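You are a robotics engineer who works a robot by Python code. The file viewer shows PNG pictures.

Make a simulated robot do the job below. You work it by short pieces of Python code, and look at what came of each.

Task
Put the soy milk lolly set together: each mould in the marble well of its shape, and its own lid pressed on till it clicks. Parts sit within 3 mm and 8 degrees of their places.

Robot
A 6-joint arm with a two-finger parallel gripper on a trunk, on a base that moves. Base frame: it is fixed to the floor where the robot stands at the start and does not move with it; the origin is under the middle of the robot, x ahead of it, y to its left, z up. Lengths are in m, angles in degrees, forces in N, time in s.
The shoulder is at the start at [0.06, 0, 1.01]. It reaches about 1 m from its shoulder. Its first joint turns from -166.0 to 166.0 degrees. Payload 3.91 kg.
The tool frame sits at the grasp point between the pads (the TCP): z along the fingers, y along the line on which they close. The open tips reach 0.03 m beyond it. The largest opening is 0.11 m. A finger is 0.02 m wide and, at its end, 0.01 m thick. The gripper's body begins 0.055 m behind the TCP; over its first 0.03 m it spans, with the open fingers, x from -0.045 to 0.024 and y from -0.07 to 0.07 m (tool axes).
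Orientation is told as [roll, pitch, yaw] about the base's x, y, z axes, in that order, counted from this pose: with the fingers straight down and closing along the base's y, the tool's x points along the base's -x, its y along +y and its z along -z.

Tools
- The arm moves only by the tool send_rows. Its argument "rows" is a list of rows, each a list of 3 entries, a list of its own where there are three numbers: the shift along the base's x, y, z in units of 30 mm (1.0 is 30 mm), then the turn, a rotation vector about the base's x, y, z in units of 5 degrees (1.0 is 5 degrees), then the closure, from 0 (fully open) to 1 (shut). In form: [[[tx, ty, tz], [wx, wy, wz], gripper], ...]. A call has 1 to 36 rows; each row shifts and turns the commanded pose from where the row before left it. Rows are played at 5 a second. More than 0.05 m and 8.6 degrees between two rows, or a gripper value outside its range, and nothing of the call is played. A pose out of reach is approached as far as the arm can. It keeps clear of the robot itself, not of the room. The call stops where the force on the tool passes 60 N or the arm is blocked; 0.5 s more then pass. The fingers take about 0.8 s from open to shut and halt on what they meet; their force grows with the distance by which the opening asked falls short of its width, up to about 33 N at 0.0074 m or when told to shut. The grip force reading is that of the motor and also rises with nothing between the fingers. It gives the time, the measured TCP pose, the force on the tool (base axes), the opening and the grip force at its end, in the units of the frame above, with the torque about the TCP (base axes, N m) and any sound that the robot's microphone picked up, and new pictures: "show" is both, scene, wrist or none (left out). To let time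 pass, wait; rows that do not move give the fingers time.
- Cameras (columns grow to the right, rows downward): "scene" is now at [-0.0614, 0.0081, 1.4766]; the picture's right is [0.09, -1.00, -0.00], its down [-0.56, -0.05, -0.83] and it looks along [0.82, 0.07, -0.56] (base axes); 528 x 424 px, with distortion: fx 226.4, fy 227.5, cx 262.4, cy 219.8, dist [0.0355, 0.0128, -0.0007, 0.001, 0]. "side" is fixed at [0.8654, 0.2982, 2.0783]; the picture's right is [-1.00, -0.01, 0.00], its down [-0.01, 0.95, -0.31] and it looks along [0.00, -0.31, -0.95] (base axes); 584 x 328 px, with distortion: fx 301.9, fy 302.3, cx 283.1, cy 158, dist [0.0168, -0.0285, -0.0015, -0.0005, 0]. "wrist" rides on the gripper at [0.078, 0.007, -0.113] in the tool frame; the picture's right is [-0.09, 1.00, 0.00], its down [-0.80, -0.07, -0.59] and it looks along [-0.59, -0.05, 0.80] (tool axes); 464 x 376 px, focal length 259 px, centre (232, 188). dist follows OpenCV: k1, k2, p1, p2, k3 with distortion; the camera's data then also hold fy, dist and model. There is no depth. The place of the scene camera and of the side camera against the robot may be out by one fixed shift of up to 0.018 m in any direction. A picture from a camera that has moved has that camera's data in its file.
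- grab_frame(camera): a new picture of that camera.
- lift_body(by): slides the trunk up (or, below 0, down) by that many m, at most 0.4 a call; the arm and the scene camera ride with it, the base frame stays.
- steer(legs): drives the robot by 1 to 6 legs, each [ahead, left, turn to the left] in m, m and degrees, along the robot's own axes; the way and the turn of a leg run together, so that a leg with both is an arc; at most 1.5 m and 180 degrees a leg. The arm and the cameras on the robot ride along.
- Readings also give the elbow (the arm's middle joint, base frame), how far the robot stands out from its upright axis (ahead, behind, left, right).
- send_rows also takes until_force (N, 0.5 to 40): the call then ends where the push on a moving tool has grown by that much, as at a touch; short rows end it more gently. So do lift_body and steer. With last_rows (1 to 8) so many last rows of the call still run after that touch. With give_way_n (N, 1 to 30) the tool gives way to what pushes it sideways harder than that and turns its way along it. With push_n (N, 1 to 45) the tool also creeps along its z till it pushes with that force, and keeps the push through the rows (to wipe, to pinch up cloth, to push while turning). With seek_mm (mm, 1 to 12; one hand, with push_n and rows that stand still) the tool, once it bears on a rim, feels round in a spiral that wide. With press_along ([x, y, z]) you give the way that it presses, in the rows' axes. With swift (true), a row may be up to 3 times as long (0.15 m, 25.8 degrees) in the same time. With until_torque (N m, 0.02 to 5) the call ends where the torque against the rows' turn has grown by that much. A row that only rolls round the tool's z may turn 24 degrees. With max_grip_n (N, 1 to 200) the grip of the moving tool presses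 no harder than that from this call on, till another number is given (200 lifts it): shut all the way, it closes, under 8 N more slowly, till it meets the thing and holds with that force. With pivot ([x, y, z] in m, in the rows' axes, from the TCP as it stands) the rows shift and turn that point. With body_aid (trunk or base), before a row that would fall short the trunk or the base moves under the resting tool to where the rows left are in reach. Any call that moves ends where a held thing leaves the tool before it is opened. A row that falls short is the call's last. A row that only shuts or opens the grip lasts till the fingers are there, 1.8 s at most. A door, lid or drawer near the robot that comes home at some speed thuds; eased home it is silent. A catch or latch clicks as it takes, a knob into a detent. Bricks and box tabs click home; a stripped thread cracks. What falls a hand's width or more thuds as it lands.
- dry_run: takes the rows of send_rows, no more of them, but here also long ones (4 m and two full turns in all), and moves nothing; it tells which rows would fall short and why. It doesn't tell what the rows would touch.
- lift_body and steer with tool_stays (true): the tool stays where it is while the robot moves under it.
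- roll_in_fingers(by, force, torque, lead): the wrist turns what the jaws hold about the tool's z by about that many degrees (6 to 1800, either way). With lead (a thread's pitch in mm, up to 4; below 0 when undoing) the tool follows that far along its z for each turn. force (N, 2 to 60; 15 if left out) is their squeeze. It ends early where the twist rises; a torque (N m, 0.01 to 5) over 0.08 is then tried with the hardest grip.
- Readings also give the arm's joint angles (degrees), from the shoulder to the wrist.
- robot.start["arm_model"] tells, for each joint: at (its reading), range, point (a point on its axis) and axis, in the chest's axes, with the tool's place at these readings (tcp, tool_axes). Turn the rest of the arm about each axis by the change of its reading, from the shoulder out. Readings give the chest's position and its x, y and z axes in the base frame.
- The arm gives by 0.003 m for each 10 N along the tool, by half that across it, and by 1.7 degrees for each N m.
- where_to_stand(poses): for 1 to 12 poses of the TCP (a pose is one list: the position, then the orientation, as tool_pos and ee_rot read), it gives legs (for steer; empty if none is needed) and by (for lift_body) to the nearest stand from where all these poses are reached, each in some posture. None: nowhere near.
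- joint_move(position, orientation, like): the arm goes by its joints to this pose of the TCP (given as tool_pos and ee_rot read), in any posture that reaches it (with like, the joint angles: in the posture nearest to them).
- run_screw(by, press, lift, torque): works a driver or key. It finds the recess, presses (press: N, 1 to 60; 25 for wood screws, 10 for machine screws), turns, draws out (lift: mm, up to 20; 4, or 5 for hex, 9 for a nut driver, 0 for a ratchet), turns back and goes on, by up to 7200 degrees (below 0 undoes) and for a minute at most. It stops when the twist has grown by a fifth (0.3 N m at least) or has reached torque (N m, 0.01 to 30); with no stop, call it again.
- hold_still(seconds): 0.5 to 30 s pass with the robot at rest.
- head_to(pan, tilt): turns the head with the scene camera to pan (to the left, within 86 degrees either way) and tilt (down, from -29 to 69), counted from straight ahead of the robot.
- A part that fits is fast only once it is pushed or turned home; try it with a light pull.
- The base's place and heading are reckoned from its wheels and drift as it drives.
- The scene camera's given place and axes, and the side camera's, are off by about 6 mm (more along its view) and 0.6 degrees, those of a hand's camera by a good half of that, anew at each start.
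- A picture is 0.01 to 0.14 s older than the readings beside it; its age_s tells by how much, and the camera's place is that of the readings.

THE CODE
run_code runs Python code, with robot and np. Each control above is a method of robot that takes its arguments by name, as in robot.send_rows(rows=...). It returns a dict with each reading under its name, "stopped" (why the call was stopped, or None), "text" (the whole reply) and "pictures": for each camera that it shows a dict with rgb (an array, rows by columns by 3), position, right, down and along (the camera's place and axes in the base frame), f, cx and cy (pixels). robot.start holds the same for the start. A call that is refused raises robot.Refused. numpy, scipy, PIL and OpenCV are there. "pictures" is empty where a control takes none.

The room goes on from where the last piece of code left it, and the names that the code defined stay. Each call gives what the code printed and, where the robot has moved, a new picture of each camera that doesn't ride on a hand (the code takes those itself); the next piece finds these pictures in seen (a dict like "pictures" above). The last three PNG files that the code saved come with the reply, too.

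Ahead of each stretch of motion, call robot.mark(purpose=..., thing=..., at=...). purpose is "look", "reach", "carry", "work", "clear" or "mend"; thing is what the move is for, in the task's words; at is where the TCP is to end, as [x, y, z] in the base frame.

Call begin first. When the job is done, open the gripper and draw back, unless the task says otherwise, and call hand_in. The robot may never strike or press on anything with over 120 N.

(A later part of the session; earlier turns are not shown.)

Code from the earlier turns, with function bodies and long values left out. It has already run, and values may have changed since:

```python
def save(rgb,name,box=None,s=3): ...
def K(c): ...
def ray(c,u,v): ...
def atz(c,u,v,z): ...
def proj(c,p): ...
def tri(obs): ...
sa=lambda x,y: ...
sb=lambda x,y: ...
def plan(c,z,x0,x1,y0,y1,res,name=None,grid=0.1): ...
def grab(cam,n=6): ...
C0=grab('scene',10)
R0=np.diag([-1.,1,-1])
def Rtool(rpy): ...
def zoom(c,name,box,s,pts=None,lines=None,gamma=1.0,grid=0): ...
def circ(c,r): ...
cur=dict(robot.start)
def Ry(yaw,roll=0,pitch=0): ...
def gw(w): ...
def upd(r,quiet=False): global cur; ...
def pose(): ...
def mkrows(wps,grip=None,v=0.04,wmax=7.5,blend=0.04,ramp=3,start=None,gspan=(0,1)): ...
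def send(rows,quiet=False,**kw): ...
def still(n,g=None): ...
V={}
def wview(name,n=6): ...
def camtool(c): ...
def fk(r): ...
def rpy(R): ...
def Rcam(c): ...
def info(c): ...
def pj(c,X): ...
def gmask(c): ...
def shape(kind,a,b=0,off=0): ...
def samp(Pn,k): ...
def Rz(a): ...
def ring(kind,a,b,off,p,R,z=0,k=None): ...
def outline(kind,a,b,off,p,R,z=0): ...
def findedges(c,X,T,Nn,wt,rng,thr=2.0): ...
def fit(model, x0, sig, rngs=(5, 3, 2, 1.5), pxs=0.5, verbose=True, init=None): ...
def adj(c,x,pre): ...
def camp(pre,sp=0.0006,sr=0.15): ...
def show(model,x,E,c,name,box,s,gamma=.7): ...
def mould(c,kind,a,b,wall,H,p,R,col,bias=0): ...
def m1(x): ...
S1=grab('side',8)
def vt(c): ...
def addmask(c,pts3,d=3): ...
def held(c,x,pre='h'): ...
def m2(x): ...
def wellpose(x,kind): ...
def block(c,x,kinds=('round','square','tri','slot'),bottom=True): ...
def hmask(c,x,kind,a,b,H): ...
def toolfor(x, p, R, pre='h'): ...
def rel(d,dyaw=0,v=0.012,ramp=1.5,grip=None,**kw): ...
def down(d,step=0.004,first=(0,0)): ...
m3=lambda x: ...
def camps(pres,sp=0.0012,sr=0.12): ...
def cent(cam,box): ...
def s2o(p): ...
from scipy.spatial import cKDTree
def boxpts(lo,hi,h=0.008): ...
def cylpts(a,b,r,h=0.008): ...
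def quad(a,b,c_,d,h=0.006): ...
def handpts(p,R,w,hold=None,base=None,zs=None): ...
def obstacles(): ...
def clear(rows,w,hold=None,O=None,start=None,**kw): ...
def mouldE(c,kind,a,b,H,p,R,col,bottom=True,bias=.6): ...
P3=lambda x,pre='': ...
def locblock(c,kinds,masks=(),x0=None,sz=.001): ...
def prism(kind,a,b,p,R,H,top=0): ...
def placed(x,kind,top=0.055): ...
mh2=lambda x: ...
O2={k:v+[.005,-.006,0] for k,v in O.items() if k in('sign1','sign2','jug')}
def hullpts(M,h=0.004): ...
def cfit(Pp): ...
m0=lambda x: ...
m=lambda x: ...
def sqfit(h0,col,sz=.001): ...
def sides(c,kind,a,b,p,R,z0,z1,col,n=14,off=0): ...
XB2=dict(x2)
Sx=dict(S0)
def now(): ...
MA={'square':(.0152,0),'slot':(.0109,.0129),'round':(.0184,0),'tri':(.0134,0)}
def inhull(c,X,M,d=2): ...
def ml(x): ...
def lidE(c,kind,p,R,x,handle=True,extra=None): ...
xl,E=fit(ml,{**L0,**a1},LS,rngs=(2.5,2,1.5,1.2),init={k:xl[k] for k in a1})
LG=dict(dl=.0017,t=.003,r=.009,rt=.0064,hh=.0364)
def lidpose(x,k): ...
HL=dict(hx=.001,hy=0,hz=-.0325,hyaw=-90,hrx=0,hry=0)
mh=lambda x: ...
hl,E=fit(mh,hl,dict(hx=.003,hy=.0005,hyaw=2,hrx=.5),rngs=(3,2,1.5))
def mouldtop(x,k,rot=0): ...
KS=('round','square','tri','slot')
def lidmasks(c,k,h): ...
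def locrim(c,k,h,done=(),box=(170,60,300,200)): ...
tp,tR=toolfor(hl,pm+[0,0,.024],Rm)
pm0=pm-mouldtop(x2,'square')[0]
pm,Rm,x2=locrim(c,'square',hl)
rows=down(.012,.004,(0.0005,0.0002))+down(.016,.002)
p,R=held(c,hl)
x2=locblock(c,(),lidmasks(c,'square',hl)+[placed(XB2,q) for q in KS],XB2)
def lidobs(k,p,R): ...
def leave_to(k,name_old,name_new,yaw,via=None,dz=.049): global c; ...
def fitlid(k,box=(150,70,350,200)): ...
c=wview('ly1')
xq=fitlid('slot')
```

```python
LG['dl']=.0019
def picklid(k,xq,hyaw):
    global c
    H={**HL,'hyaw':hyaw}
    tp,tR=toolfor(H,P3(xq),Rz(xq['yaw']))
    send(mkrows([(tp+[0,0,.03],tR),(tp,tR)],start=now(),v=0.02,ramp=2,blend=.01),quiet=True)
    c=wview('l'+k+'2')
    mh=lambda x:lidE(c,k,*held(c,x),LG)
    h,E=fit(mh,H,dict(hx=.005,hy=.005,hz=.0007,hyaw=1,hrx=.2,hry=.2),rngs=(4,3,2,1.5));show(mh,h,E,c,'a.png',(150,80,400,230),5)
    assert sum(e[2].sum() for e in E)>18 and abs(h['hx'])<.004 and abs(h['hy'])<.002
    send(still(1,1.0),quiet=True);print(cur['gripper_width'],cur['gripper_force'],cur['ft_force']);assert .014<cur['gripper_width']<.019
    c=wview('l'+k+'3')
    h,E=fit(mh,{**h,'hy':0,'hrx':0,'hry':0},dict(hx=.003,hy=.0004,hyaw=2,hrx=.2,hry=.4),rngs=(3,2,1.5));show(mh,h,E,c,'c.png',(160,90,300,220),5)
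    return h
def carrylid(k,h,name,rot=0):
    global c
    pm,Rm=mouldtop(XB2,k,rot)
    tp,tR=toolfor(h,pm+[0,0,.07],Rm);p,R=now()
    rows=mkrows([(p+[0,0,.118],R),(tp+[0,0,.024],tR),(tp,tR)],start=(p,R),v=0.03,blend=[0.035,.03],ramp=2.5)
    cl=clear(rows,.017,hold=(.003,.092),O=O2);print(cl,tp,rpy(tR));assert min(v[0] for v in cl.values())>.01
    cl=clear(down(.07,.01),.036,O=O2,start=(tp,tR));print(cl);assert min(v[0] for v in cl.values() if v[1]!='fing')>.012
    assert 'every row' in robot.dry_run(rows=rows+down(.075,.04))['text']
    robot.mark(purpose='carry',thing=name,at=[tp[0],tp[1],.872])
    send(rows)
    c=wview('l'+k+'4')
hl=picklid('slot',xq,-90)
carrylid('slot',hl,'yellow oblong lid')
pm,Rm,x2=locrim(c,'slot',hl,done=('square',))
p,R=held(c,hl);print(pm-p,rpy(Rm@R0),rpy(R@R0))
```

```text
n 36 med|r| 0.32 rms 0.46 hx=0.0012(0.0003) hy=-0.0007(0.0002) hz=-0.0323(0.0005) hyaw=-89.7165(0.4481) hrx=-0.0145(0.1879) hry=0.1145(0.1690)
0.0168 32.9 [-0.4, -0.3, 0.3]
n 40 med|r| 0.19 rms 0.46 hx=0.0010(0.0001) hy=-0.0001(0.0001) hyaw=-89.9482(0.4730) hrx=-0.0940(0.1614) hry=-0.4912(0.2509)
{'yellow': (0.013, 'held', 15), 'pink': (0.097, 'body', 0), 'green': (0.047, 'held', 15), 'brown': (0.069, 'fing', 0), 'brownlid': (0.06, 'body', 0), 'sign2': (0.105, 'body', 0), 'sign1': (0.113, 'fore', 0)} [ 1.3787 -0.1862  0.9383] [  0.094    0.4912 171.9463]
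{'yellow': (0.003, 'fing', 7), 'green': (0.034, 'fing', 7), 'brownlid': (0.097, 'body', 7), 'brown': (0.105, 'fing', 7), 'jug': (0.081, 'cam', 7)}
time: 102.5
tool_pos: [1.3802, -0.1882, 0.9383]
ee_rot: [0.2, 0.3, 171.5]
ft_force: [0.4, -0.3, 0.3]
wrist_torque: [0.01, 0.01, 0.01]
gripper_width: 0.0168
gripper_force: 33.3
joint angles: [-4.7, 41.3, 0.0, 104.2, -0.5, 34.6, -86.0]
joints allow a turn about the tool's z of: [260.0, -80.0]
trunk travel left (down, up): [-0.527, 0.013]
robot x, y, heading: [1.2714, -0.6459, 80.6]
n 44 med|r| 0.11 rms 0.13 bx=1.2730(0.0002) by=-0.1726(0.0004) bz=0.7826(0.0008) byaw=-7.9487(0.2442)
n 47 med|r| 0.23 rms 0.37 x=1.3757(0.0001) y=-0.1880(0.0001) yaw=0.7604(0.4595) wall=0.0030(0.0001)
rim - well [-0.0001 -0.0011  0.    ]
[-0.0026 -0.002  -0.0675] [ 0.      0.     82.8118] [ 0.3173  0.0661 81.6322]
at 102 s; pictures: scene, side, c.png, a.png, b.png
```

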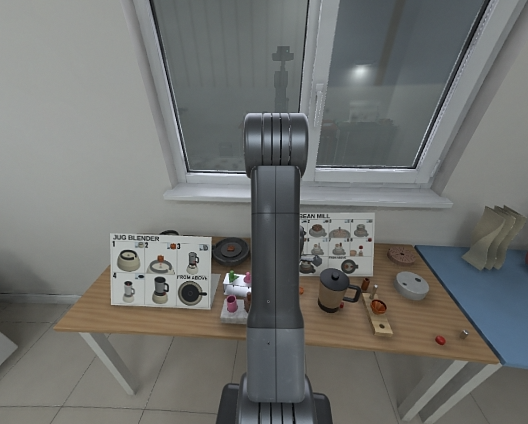

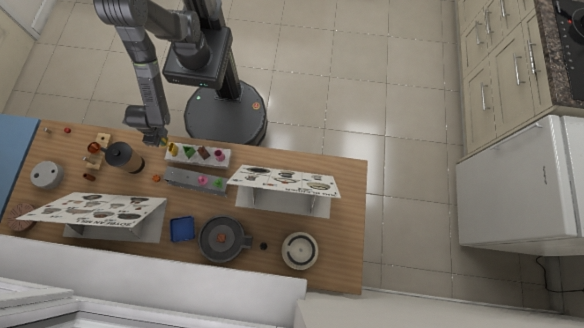

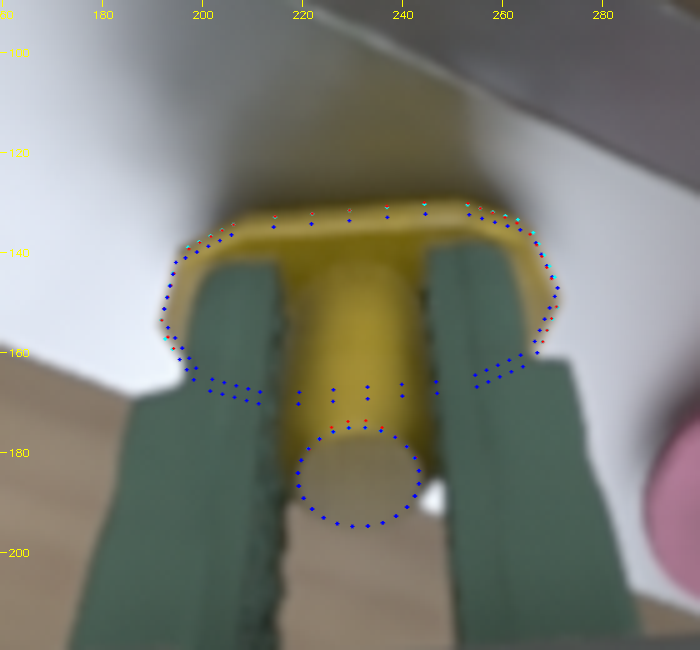

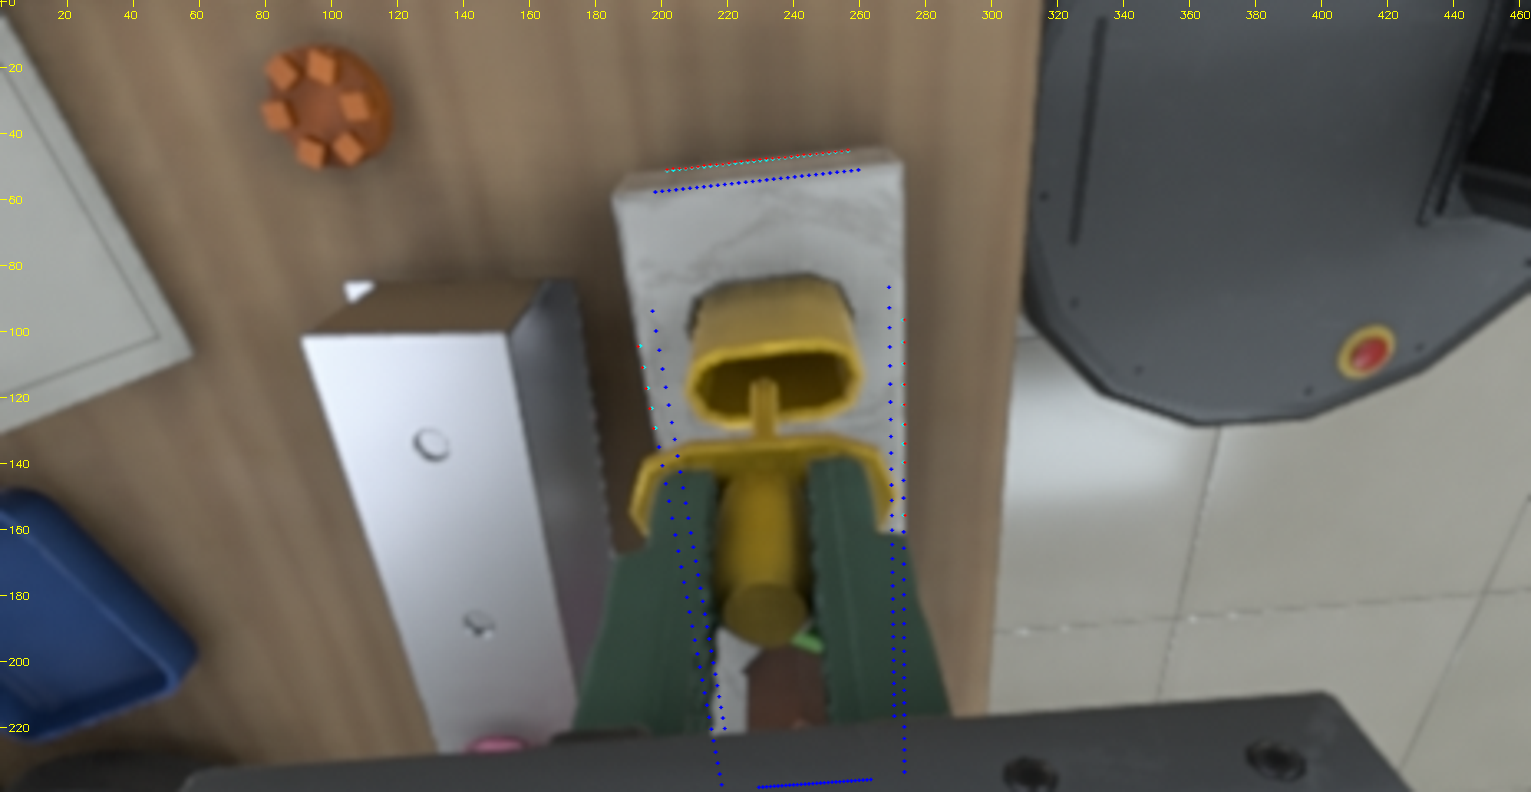

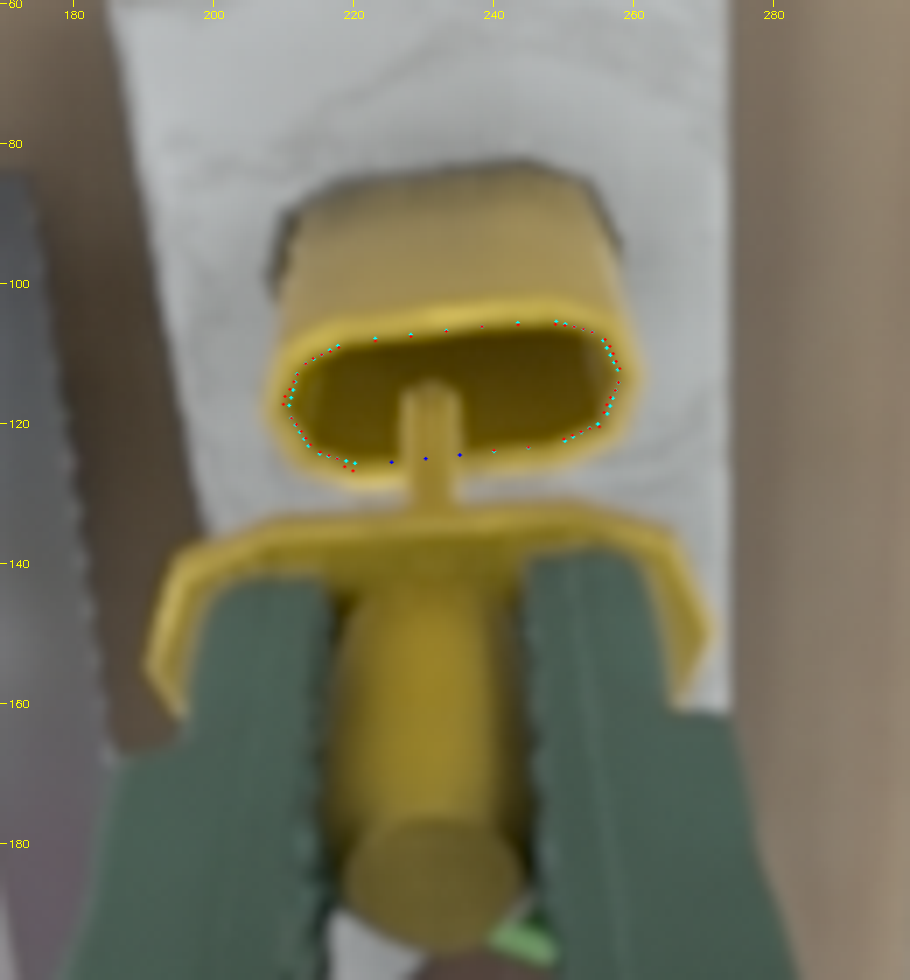

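```python
hl.update(hry=0,hrx=0)
def lower(k,h,pm,Rm,done):
    global c
    tp,tR=toolfor(h,[pm[0],pm[1],.836+.025],Rm)
    send(mkrows([(tp+[0,0,.03],tR),(tp,tR)],start=now(),v=0.018,ramp=2,blend=.01),quiet=True)
    c=wview('l'+k+'5')
    pm,Rm,x2=locrim(c,k,h,done)
    p,R=held(c,h);print('rim-lid',pm-p,rpy(Rm@R0),rpy(R@R0),cur['tool_pos'],cur['ft_force']);return pm,Rm,x2
pm,Rm,x2=lower('slot',hl,pm+[.0004,0,0],Rm@Rz(-.3),('square',))
```

```text
n 42 med|r| 0.08 rms 0.11 bx=1.2745(0.0001) by=-0.1722(0.0003) bz=0.7824(0.0007) byaw=-8.0767(0.2245)
n 19 med|r| 0.16 rms 0.31 x=1.3771(0.0002) y=-0.1875(0.0003) yaw=0.7854(0.6834) wall=0.0029(0.0001)
rim - well [-0.0002 -0.0008  0.    ]
rim-lid [ 0.0003  0.0007 -0.0259] [ 0.      0.     82.7087] [-0.1998 -0.2728 82.6552] [1.3776, -0.1907, 0.8945] [0.6, -0.4, -0.8]
at 104 s; pictures: scene, side, a.png, b.png
```

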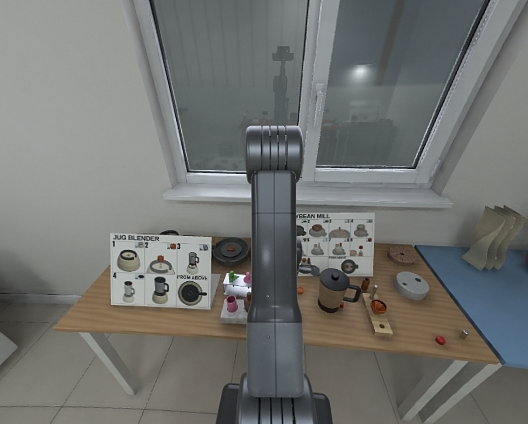

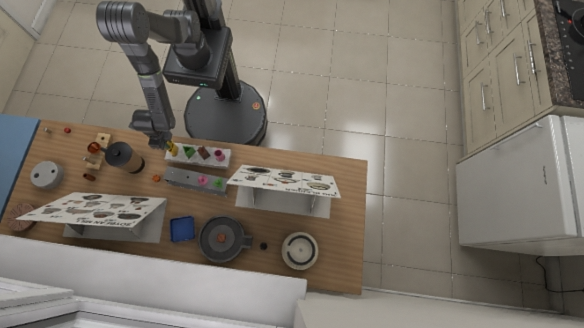

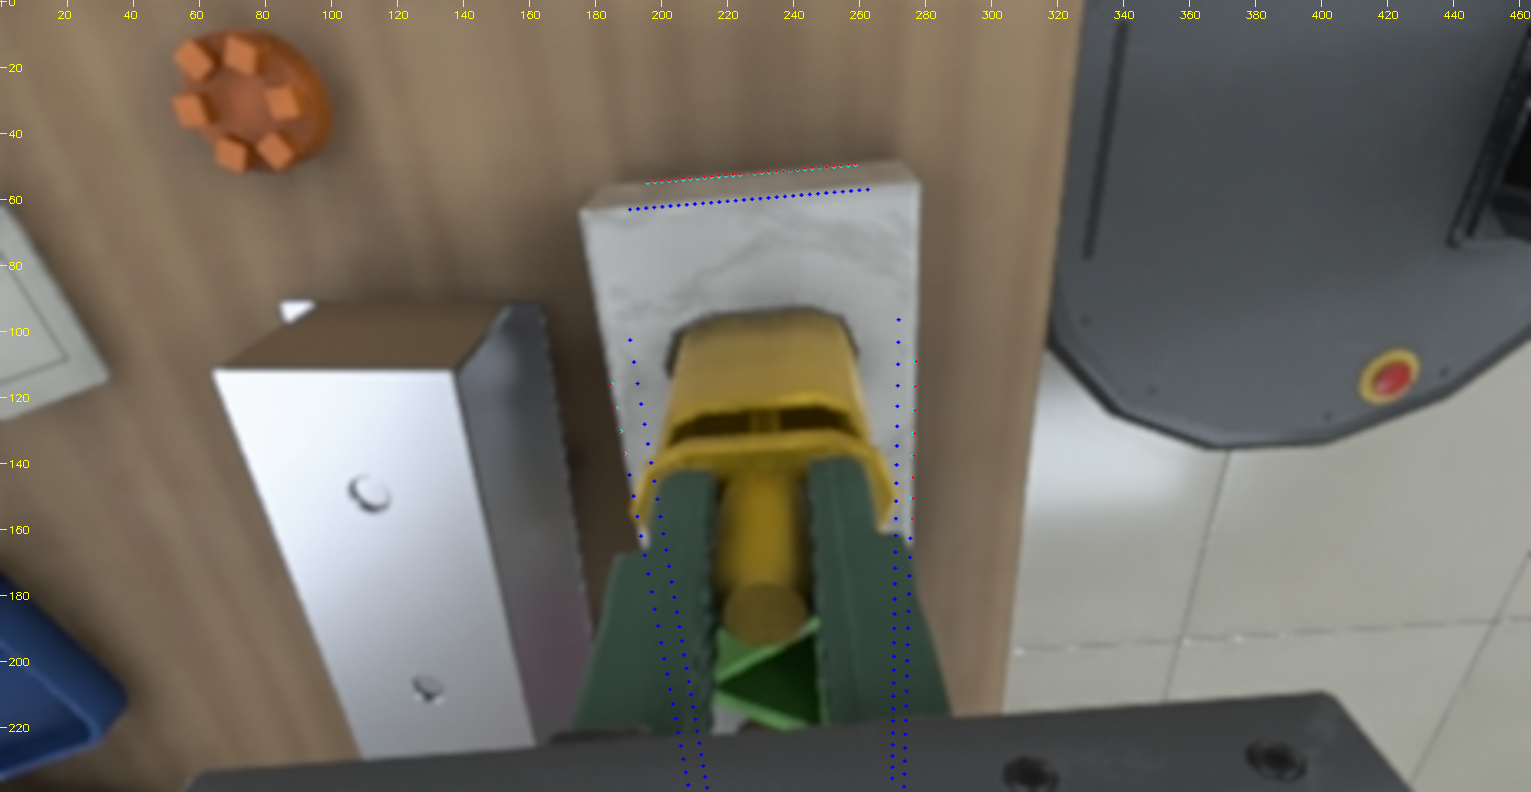

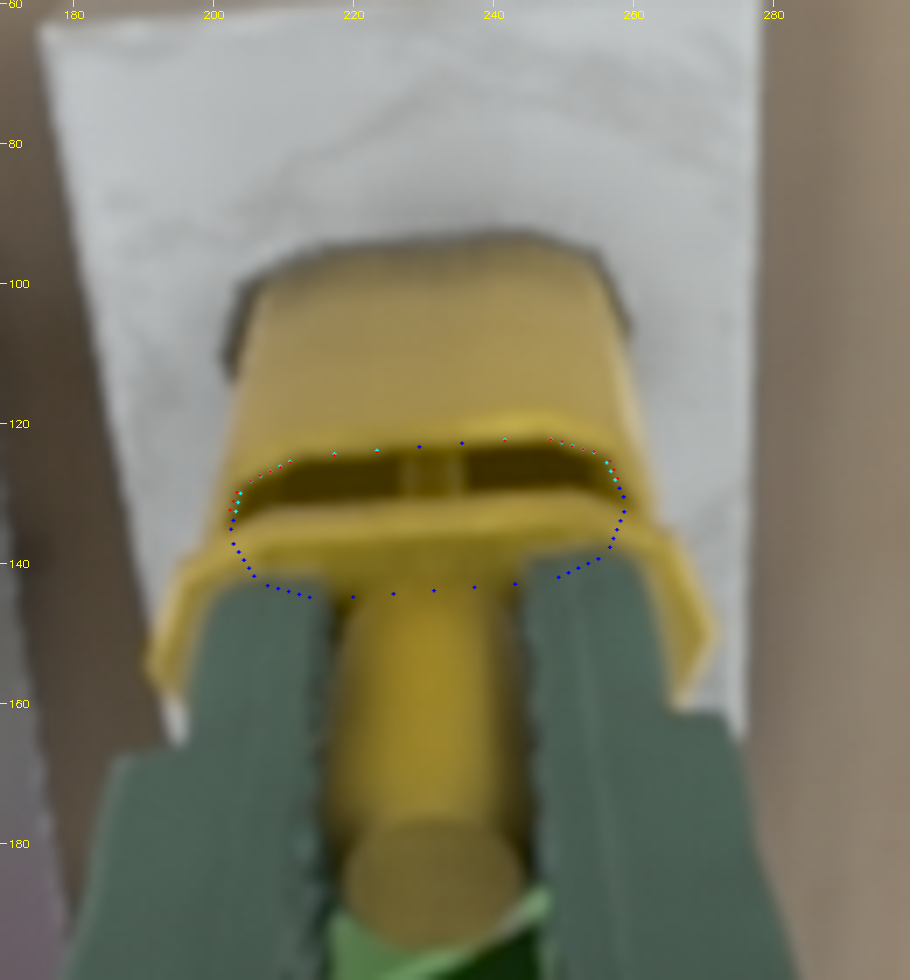

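```python
def press(k,h,pm,name,done):
    global c
    p,R=held(c,h);d=pm-p;assert np.hypot(*d[:2])<.002
    robot.mark(purpose='work',thing=name,at=(pose()[0]+d+[0,0,.004]).tolist())
    rows=down(-d[2]-.0114,.004,d[:2])+down(.018,.002)
    r=send(rows,until_force=22)
    c=wview('l'+k+'6');p,R=held(c,h)
    x2=locblock(c,(),lidmasks(c,k,h)+[placed(XB2,q) for q in KS]+[prism('round',.009,0,*mouldtop(XB2,q),0,.04) for q in done],XB2);print('lid top - rim',p-mouldtop(x2,k)[0])
    zoom(c,'b.png',(170,80,300,210),7,gamma=.7,grid=20,lines=[pj(c,outline(k,*MA[k],.0019,p,R)),pj(c,outline('round',.0064,0,0,p,R,.0364))])
press('slot',hl,pm,'yellow oblong lid',('square',))
# the sign's edge next to the green lid
p9=V['p9s'];print('sign foot',atz(p9,329,71,.743))
o,r1=ray(p9,329,71);_,r2=ray(p9,380,210);n=np.cross(r1,r2)
o2,r3=ray(Sx,226,182.3);t=((o-o2)@n)/(r3@n);print('sign top corner',o2+t*r3, atz(Sx,226,182.3,1.003))
```

```text
time: 107.1
tool_pos: [1.3772, -0.1884, 0.8703]
ee_rot: [0.0, 0.2, 172.7]
ft_force: [-0.6, -0.2, 3.1]
wrist_torque: [0.01, 0.01, 0.01]
gripper_width: 0.0168
gripper_force: 32.7
joint angles: [-5.0, 50.5, 0.0, 104.5, -0.5, 24.8, -86.6]
joints allow a turn about the tool's z of: [260.0, -80.0]
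trunk travel left (down, up): [-0.527, 0.013]
robot x, y, heading: [1.2714, -0.6459, 80.6]
heard: snap
stopped in row 13: the force on the tool changed by as much as was asked; the commanded pose now lies on the row's line, as far along as the tool got
n 45 med|r| 0.10 rms 0.14 bx=1.2735(0.0001) by=-0.1723(0.0003) bz=0.7827(0.0006) byaw=-7.8208(0.1980)
lid top - rim [-0.0005  0.0005  0.0024]
sign foot [ 1.0777 -0.1314  0.743 ]
sign top corner [1.0963 0.0129 1.0024] [1.0962 0.0131 1.003 ]
at 107 s; pictures: scene, side, a.png, b.png
```

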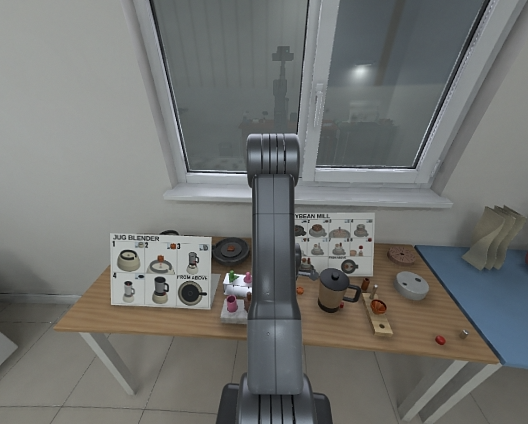

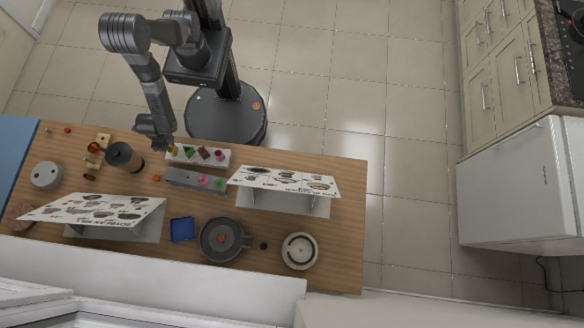

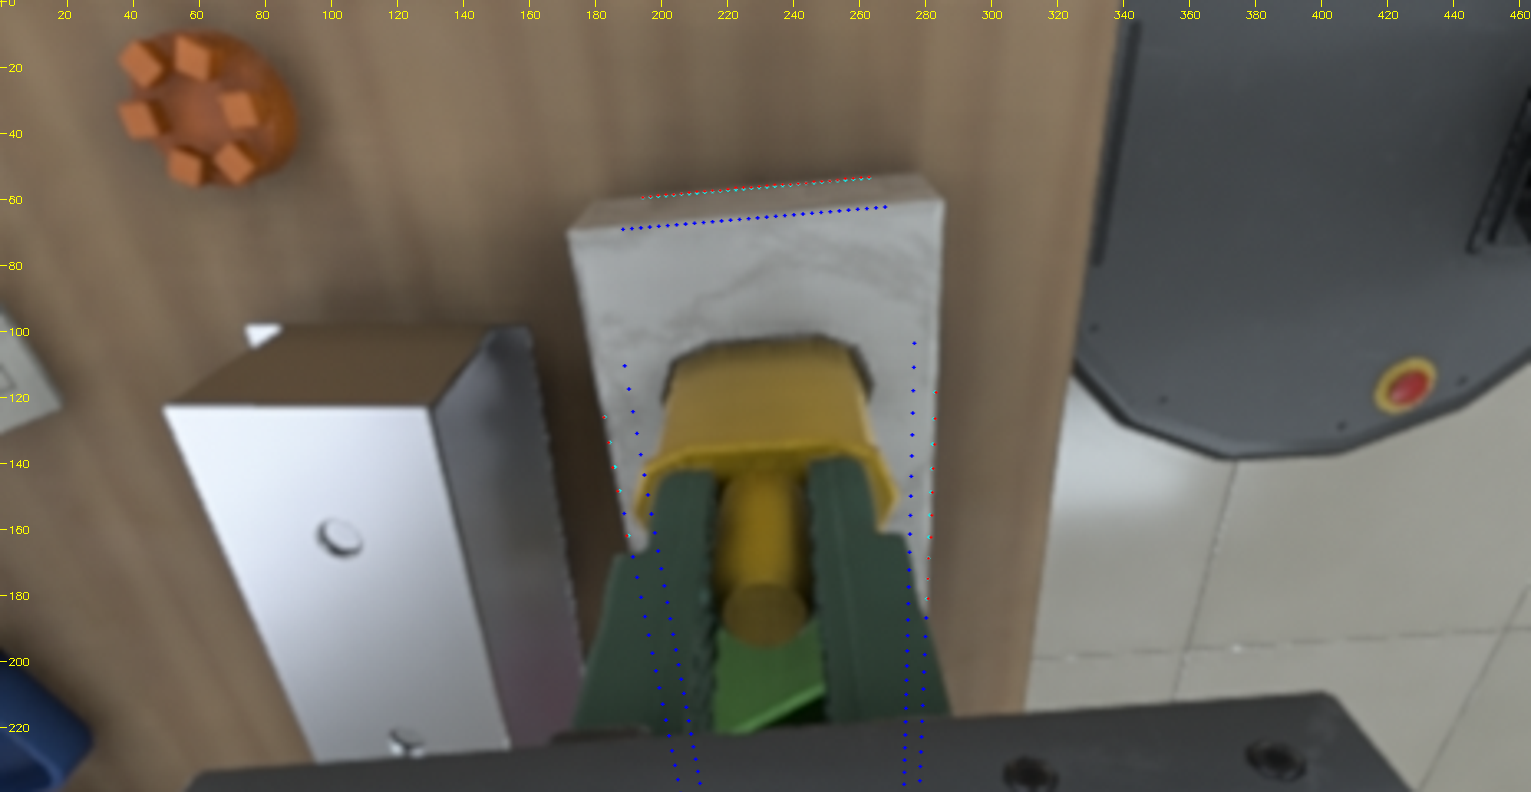

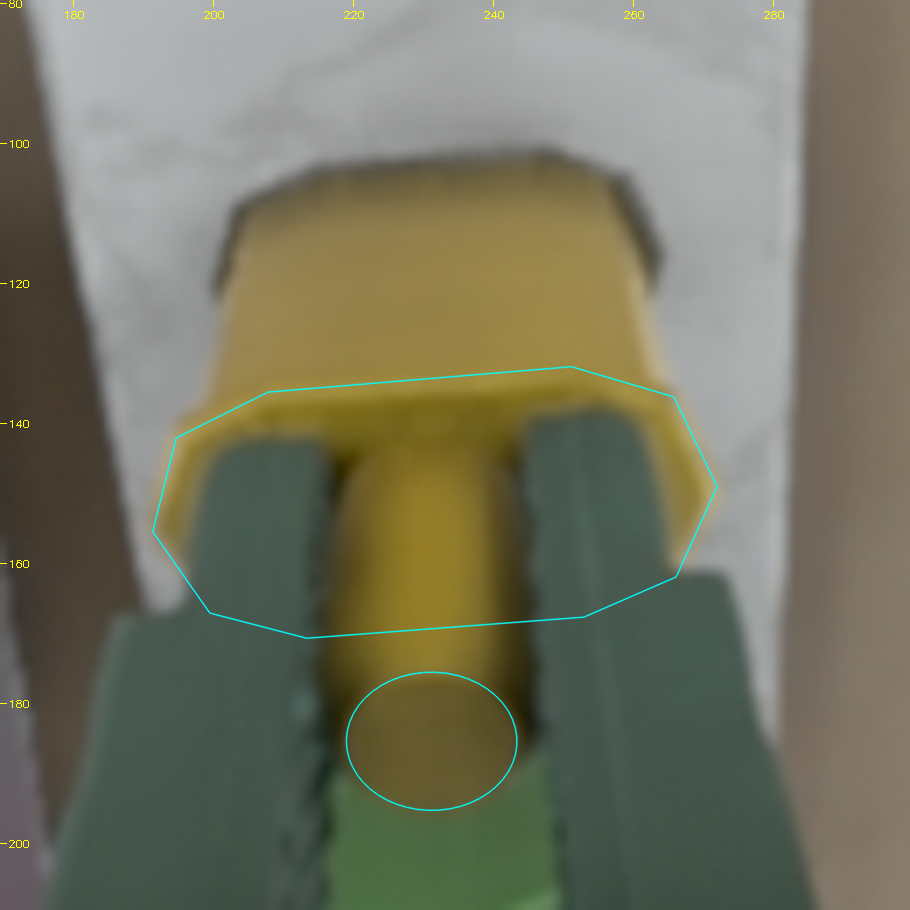

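```python
us=Rz(-7.4)@[-.42,0,0];a_=np.array([1.0963,.013,1.003]);b_=np.array([1.0777,-.1314,.743])
O2['sign1']=quad(a_+us,a_,b_,b_+us,.004)
pl,Rl=lidpose(xl,'tri')
for yaw in(128,143,158,172,188):
    tp=pl+[0,0,.0325];T=cKDTree(O2['sign1'])
    print(yaw,{k:round(float(min(T.query(v+[0,0,dz])[0].min() for dz in(0,.03,.06,.09,.12))),3) for k,v in handpts(tp,Ry(yaw),.036).items()})
zoom(C0,'a.png',(380,150,520,290),6,gamma=.6)
zoom(S1,'b.png',(125,55,215,140),9,gamma=.6);
```

```text
128 {'fing': 0.038, 'body': 0.002, 'wrist': 0.031, 'cam': 0.105, 'fore': 0.036}
143 {'fing': 0.044, 'body': 0.008, 'wrist': 0.031, 'cam': 0.117, 'fore': 0.036}
158 {'fing': 0.052, 'body': 0.022, 'wrist': 0.031, 'cam': 0.126, 'fore': 0.036}
172 {'fing': 0.061, 'body': 0.031, 'wrist': 0.031, 'cam': 0.131, 'fore': 0.036}
188 {'fing': 0.052, 'body': 0.02, 'wrist': 0.031, 'cam': 0.124, 'fore': 0.036}
at 107 s; pictures: a.png, b.png
```

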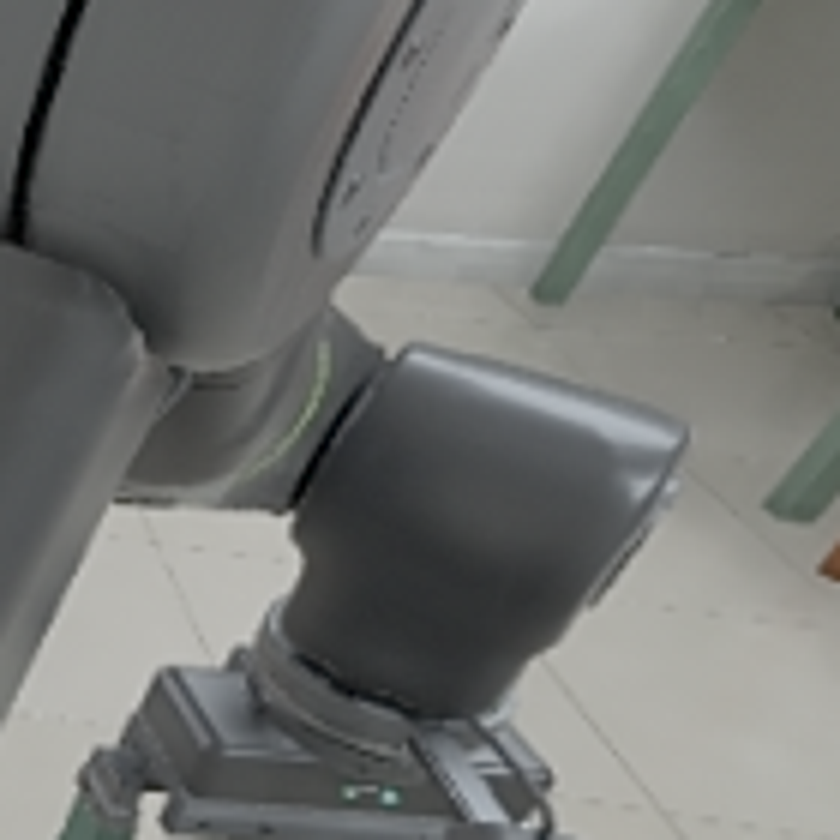

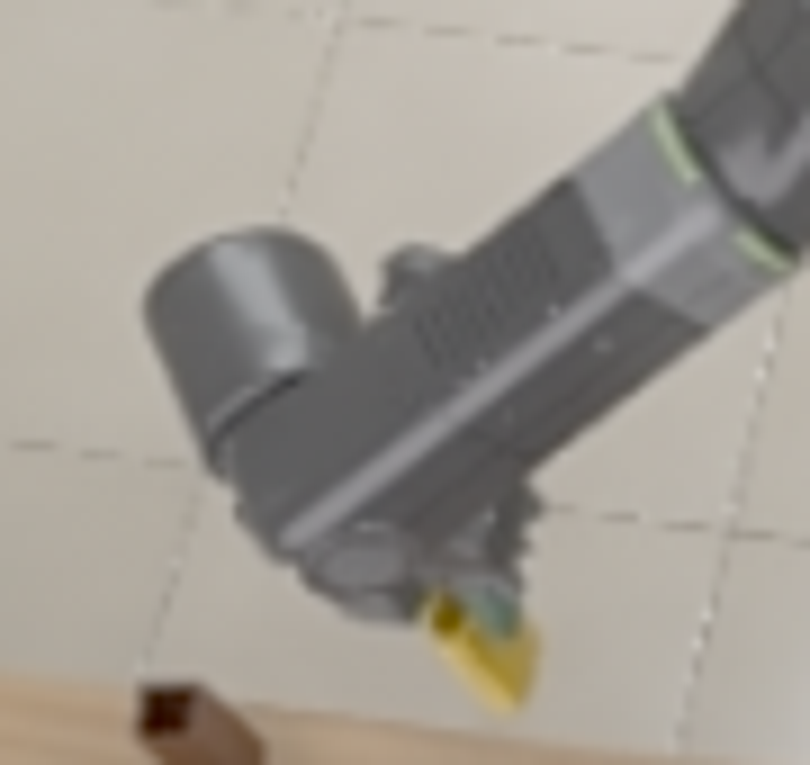

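```python
O2['pinklid0']=lidobs('round',*lidpose(xl,'round'))
O2.pop('yellow')
leave_to('tri','yellow oblong lid','green triangular lid',172)
O2['yellow']=hullpts(placed(XB2,'slot'));O2['yellowlid']=lidobs('slot',mouldtop(XB2,'slot')[0]+[0,0,.004],mouldtop(XB2,'slot')[1])
c=wview('lg1');xq=fitlid('tri');zoom(c,'b.png',(0,0,464,240),3.3,gamma=.8,grid=20)
S4=grab('side',4);zoom(S4,'c.png',(160,110,280,205),9,gamma=.7);
```

```text
{'green': (0.034, 'fing', 0), 'brown': (0.061, 'fing', 6), 'brownlid': (0.032, 'fing', 6), 'jug': (0.087, 'cam', 0), 'pinklid0': (0.039, 'fing', 16), 'pink': (0.064, 'fing', 16), 'sign1': (0.032, 'body', 12)}
time: 112.1
tool_pos: [1.1687, -0.031, 0.8921]
ee_rot: [0.1, 0.1, 172.1]
ft_force: [-0.2, 0.2, -0.5]
wrist_torque: [-0.02, 0.02, 0.01]
gripper_width: 0.0355
gripper_force: 0.1
joint angles: [-27.3, 58.1, 0.0, 75.5, 0.1, 46.5, -64.4]
joints allow a turn about the tool's z of: [230.0, -100.0]
trunk travel left (down, up): [-0.527, 0.013]
robot x, y, heading: [1.2714, -0.6459, 80.6]
n 46 med|r| 0.11 rms 0.19 x=1.1667(0.0002) y=-0.0279(0.0001) z=0.8114(0.0005) yaw=7.4012(0.3685)
at 112 s; pictures: scene, side, a.png, b.png, c.png
```

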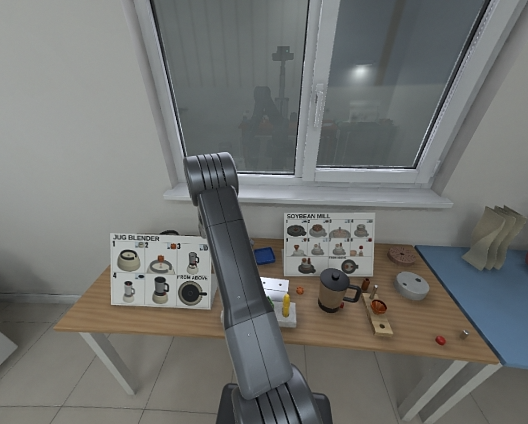

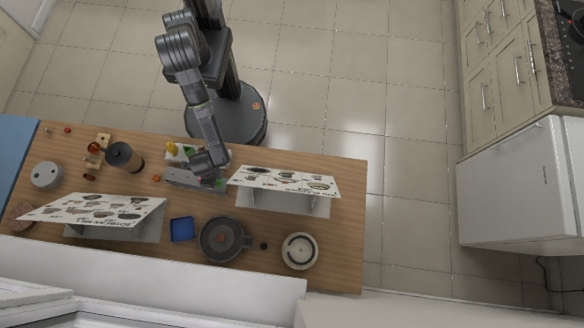

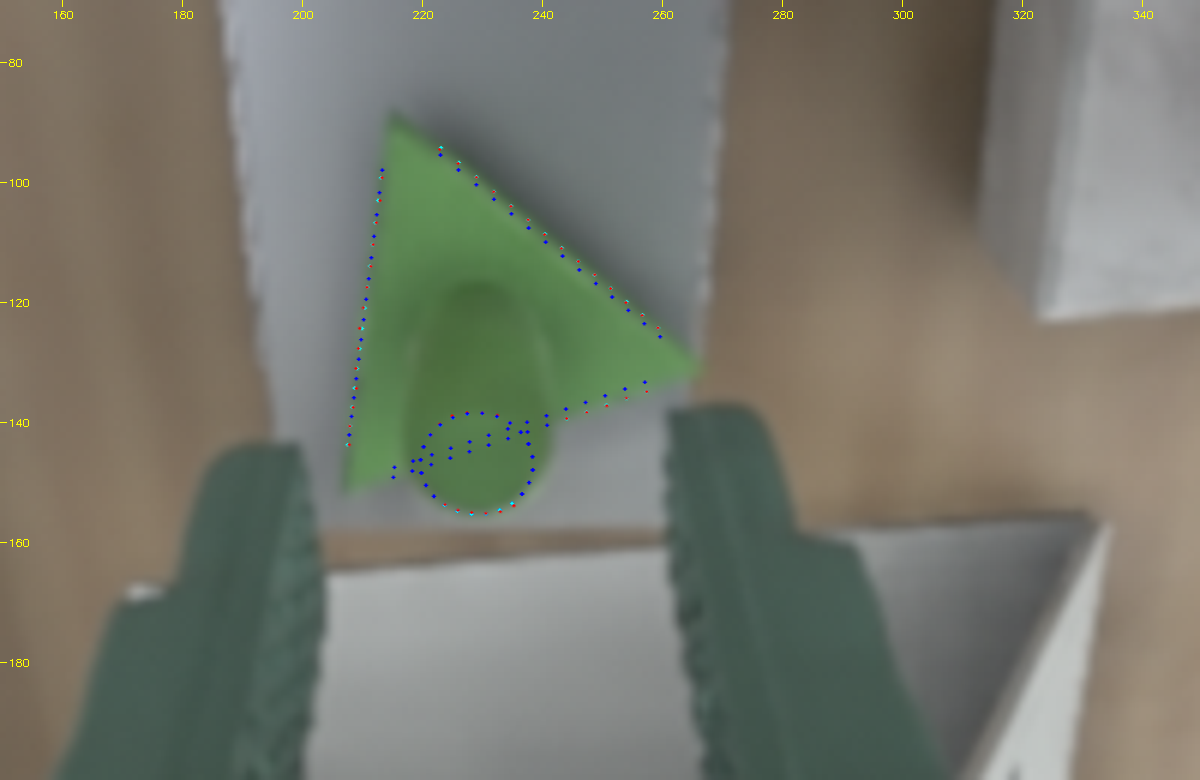

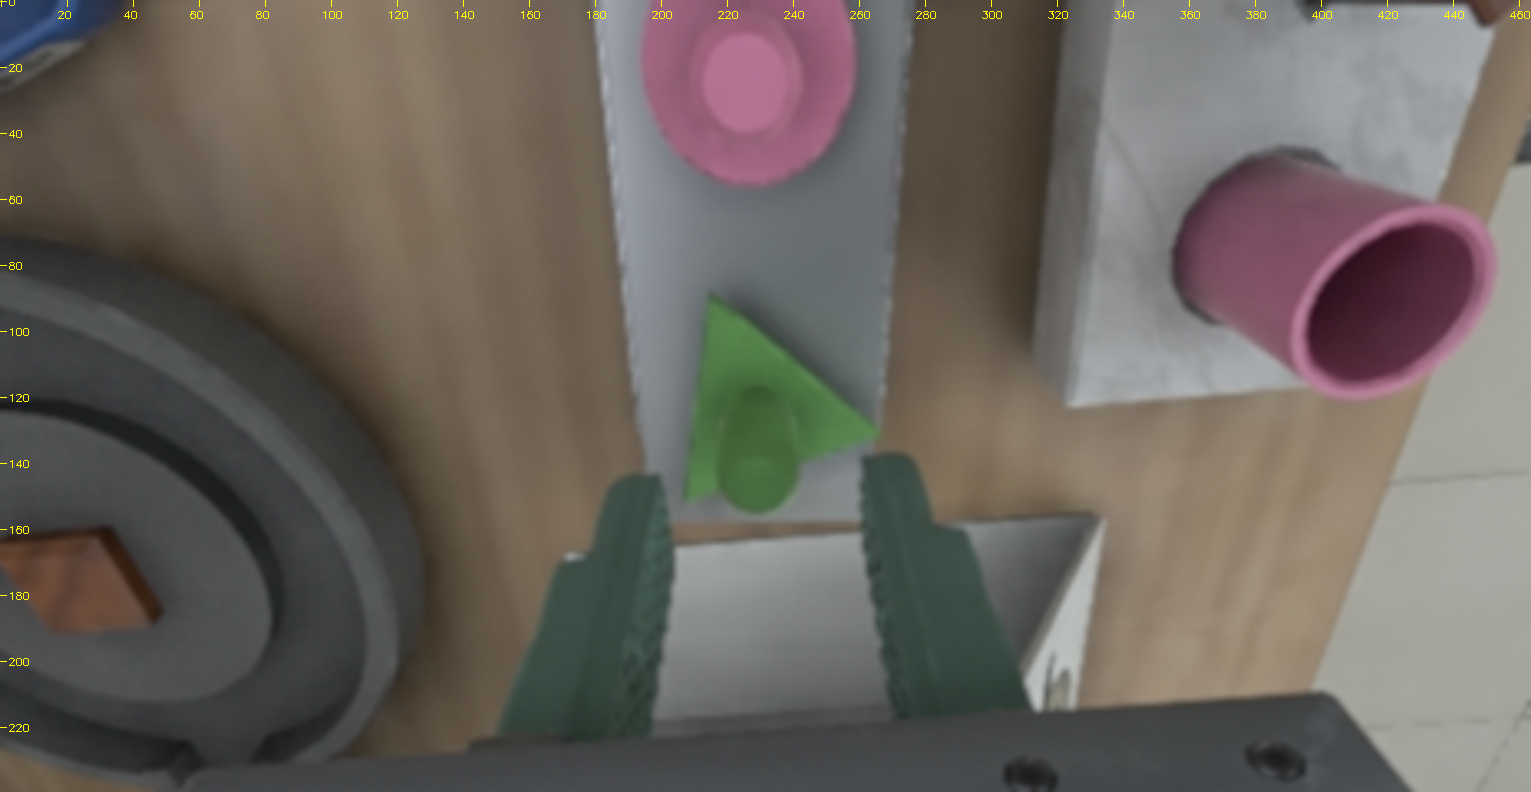

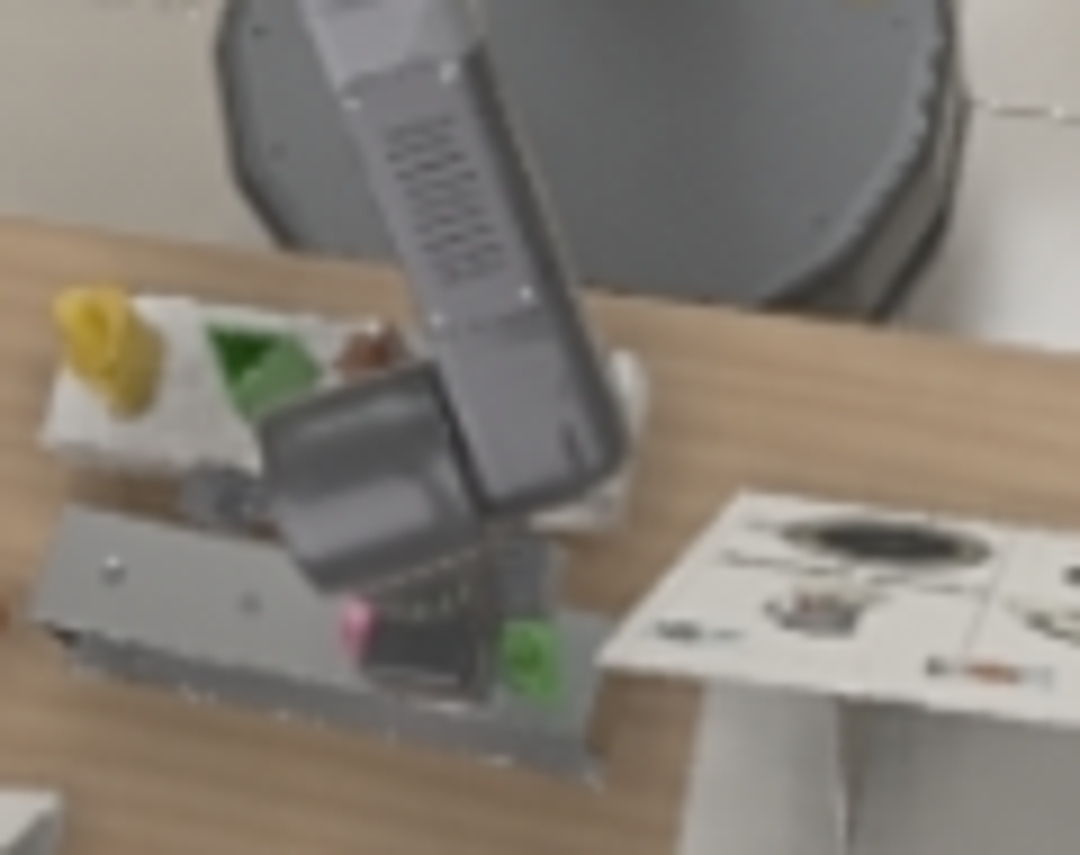

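```python
hl=picklid('tri',xq,xq['yaw']-172)
hl.update(hrx=0,hry=0)
carrylid('tri',hl,'green triangular lid',-120)
pm,Rm,x2=locrim(c,'tri',hl,done=('square','slot'))
p,R=held(c,hl);print(pm-p,rpy(Rm@Rz(-120)@R0),rpy(R@R0))
```

```text
n 27 med|r| 0.22 rms 0.30 hx=0.0011(0.0003) hy=-0.0007(0.0001) hz=-0.0335(0.0005) hyaw=-163.7470(0.5796) hrx=-0.0674(0.1759) hry=-0.1488(0.1815)
0.0167 32.7 [-0.2, -0.1, -0.2]
n 23 med|r| 0.14 rms 0.23 hx=0.0014(0.0002) hy=-0.0000(0.0001) hyaw=-163.7121(0.5601) hrx=-0.0136(0.1769) hry=-0.4731(0.2884)
{'sign1': (0.031, 'body', 1), 'pink': (0.072, 'held', 7), 'brown': (0.04, 'held', 9), 'brownlid': (0.031, 'held', 9), 'pinklid0': (0.035, 'held', 6), 'green': (0.015, 'held', 13), 'yellow': (0.052, 'held', 13), 'yellowlid': (0.048, 'fing', 13)} [ 1.3101 -0.1777  0.9395] [  0.       0.     125.7102]
{'pink': (0.087, 'fing', 7), 'green': (0.004, 'fing', 7), 'brown': (0.022, 'fing', 7), 'brownlid': (0.022, 'fing', 7), 'yellow': (0.027, 'fing', 7), 'yellowlid': (0.026, 'fing', 7)}
Traceback (most recent call last):
  File "code59", line 4, in <module>
    carrylid('tri',hl,'green triangular lid',-120)
    ~~~~~~~~^^^^^^^^^^^^^^^^^^^^^^^^^^^^^^^^^^^^^^
  File "code54", line 22, in carrylid
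    cl=clear(down(.07,.01),.036,O=O2,start=(tp,tR));print(cl);assert min(v[0] for v in cl.values() if v[1]!='fing')>.012
                                                                     ~~~^^^^^^^^^^^^^^^^^^^^^^^^^^^^^^^^^^^^^^^^^^^
ValueError: min() iterable argument is empty
at 114 s; pictures: scene, side, a.png, c.png
```

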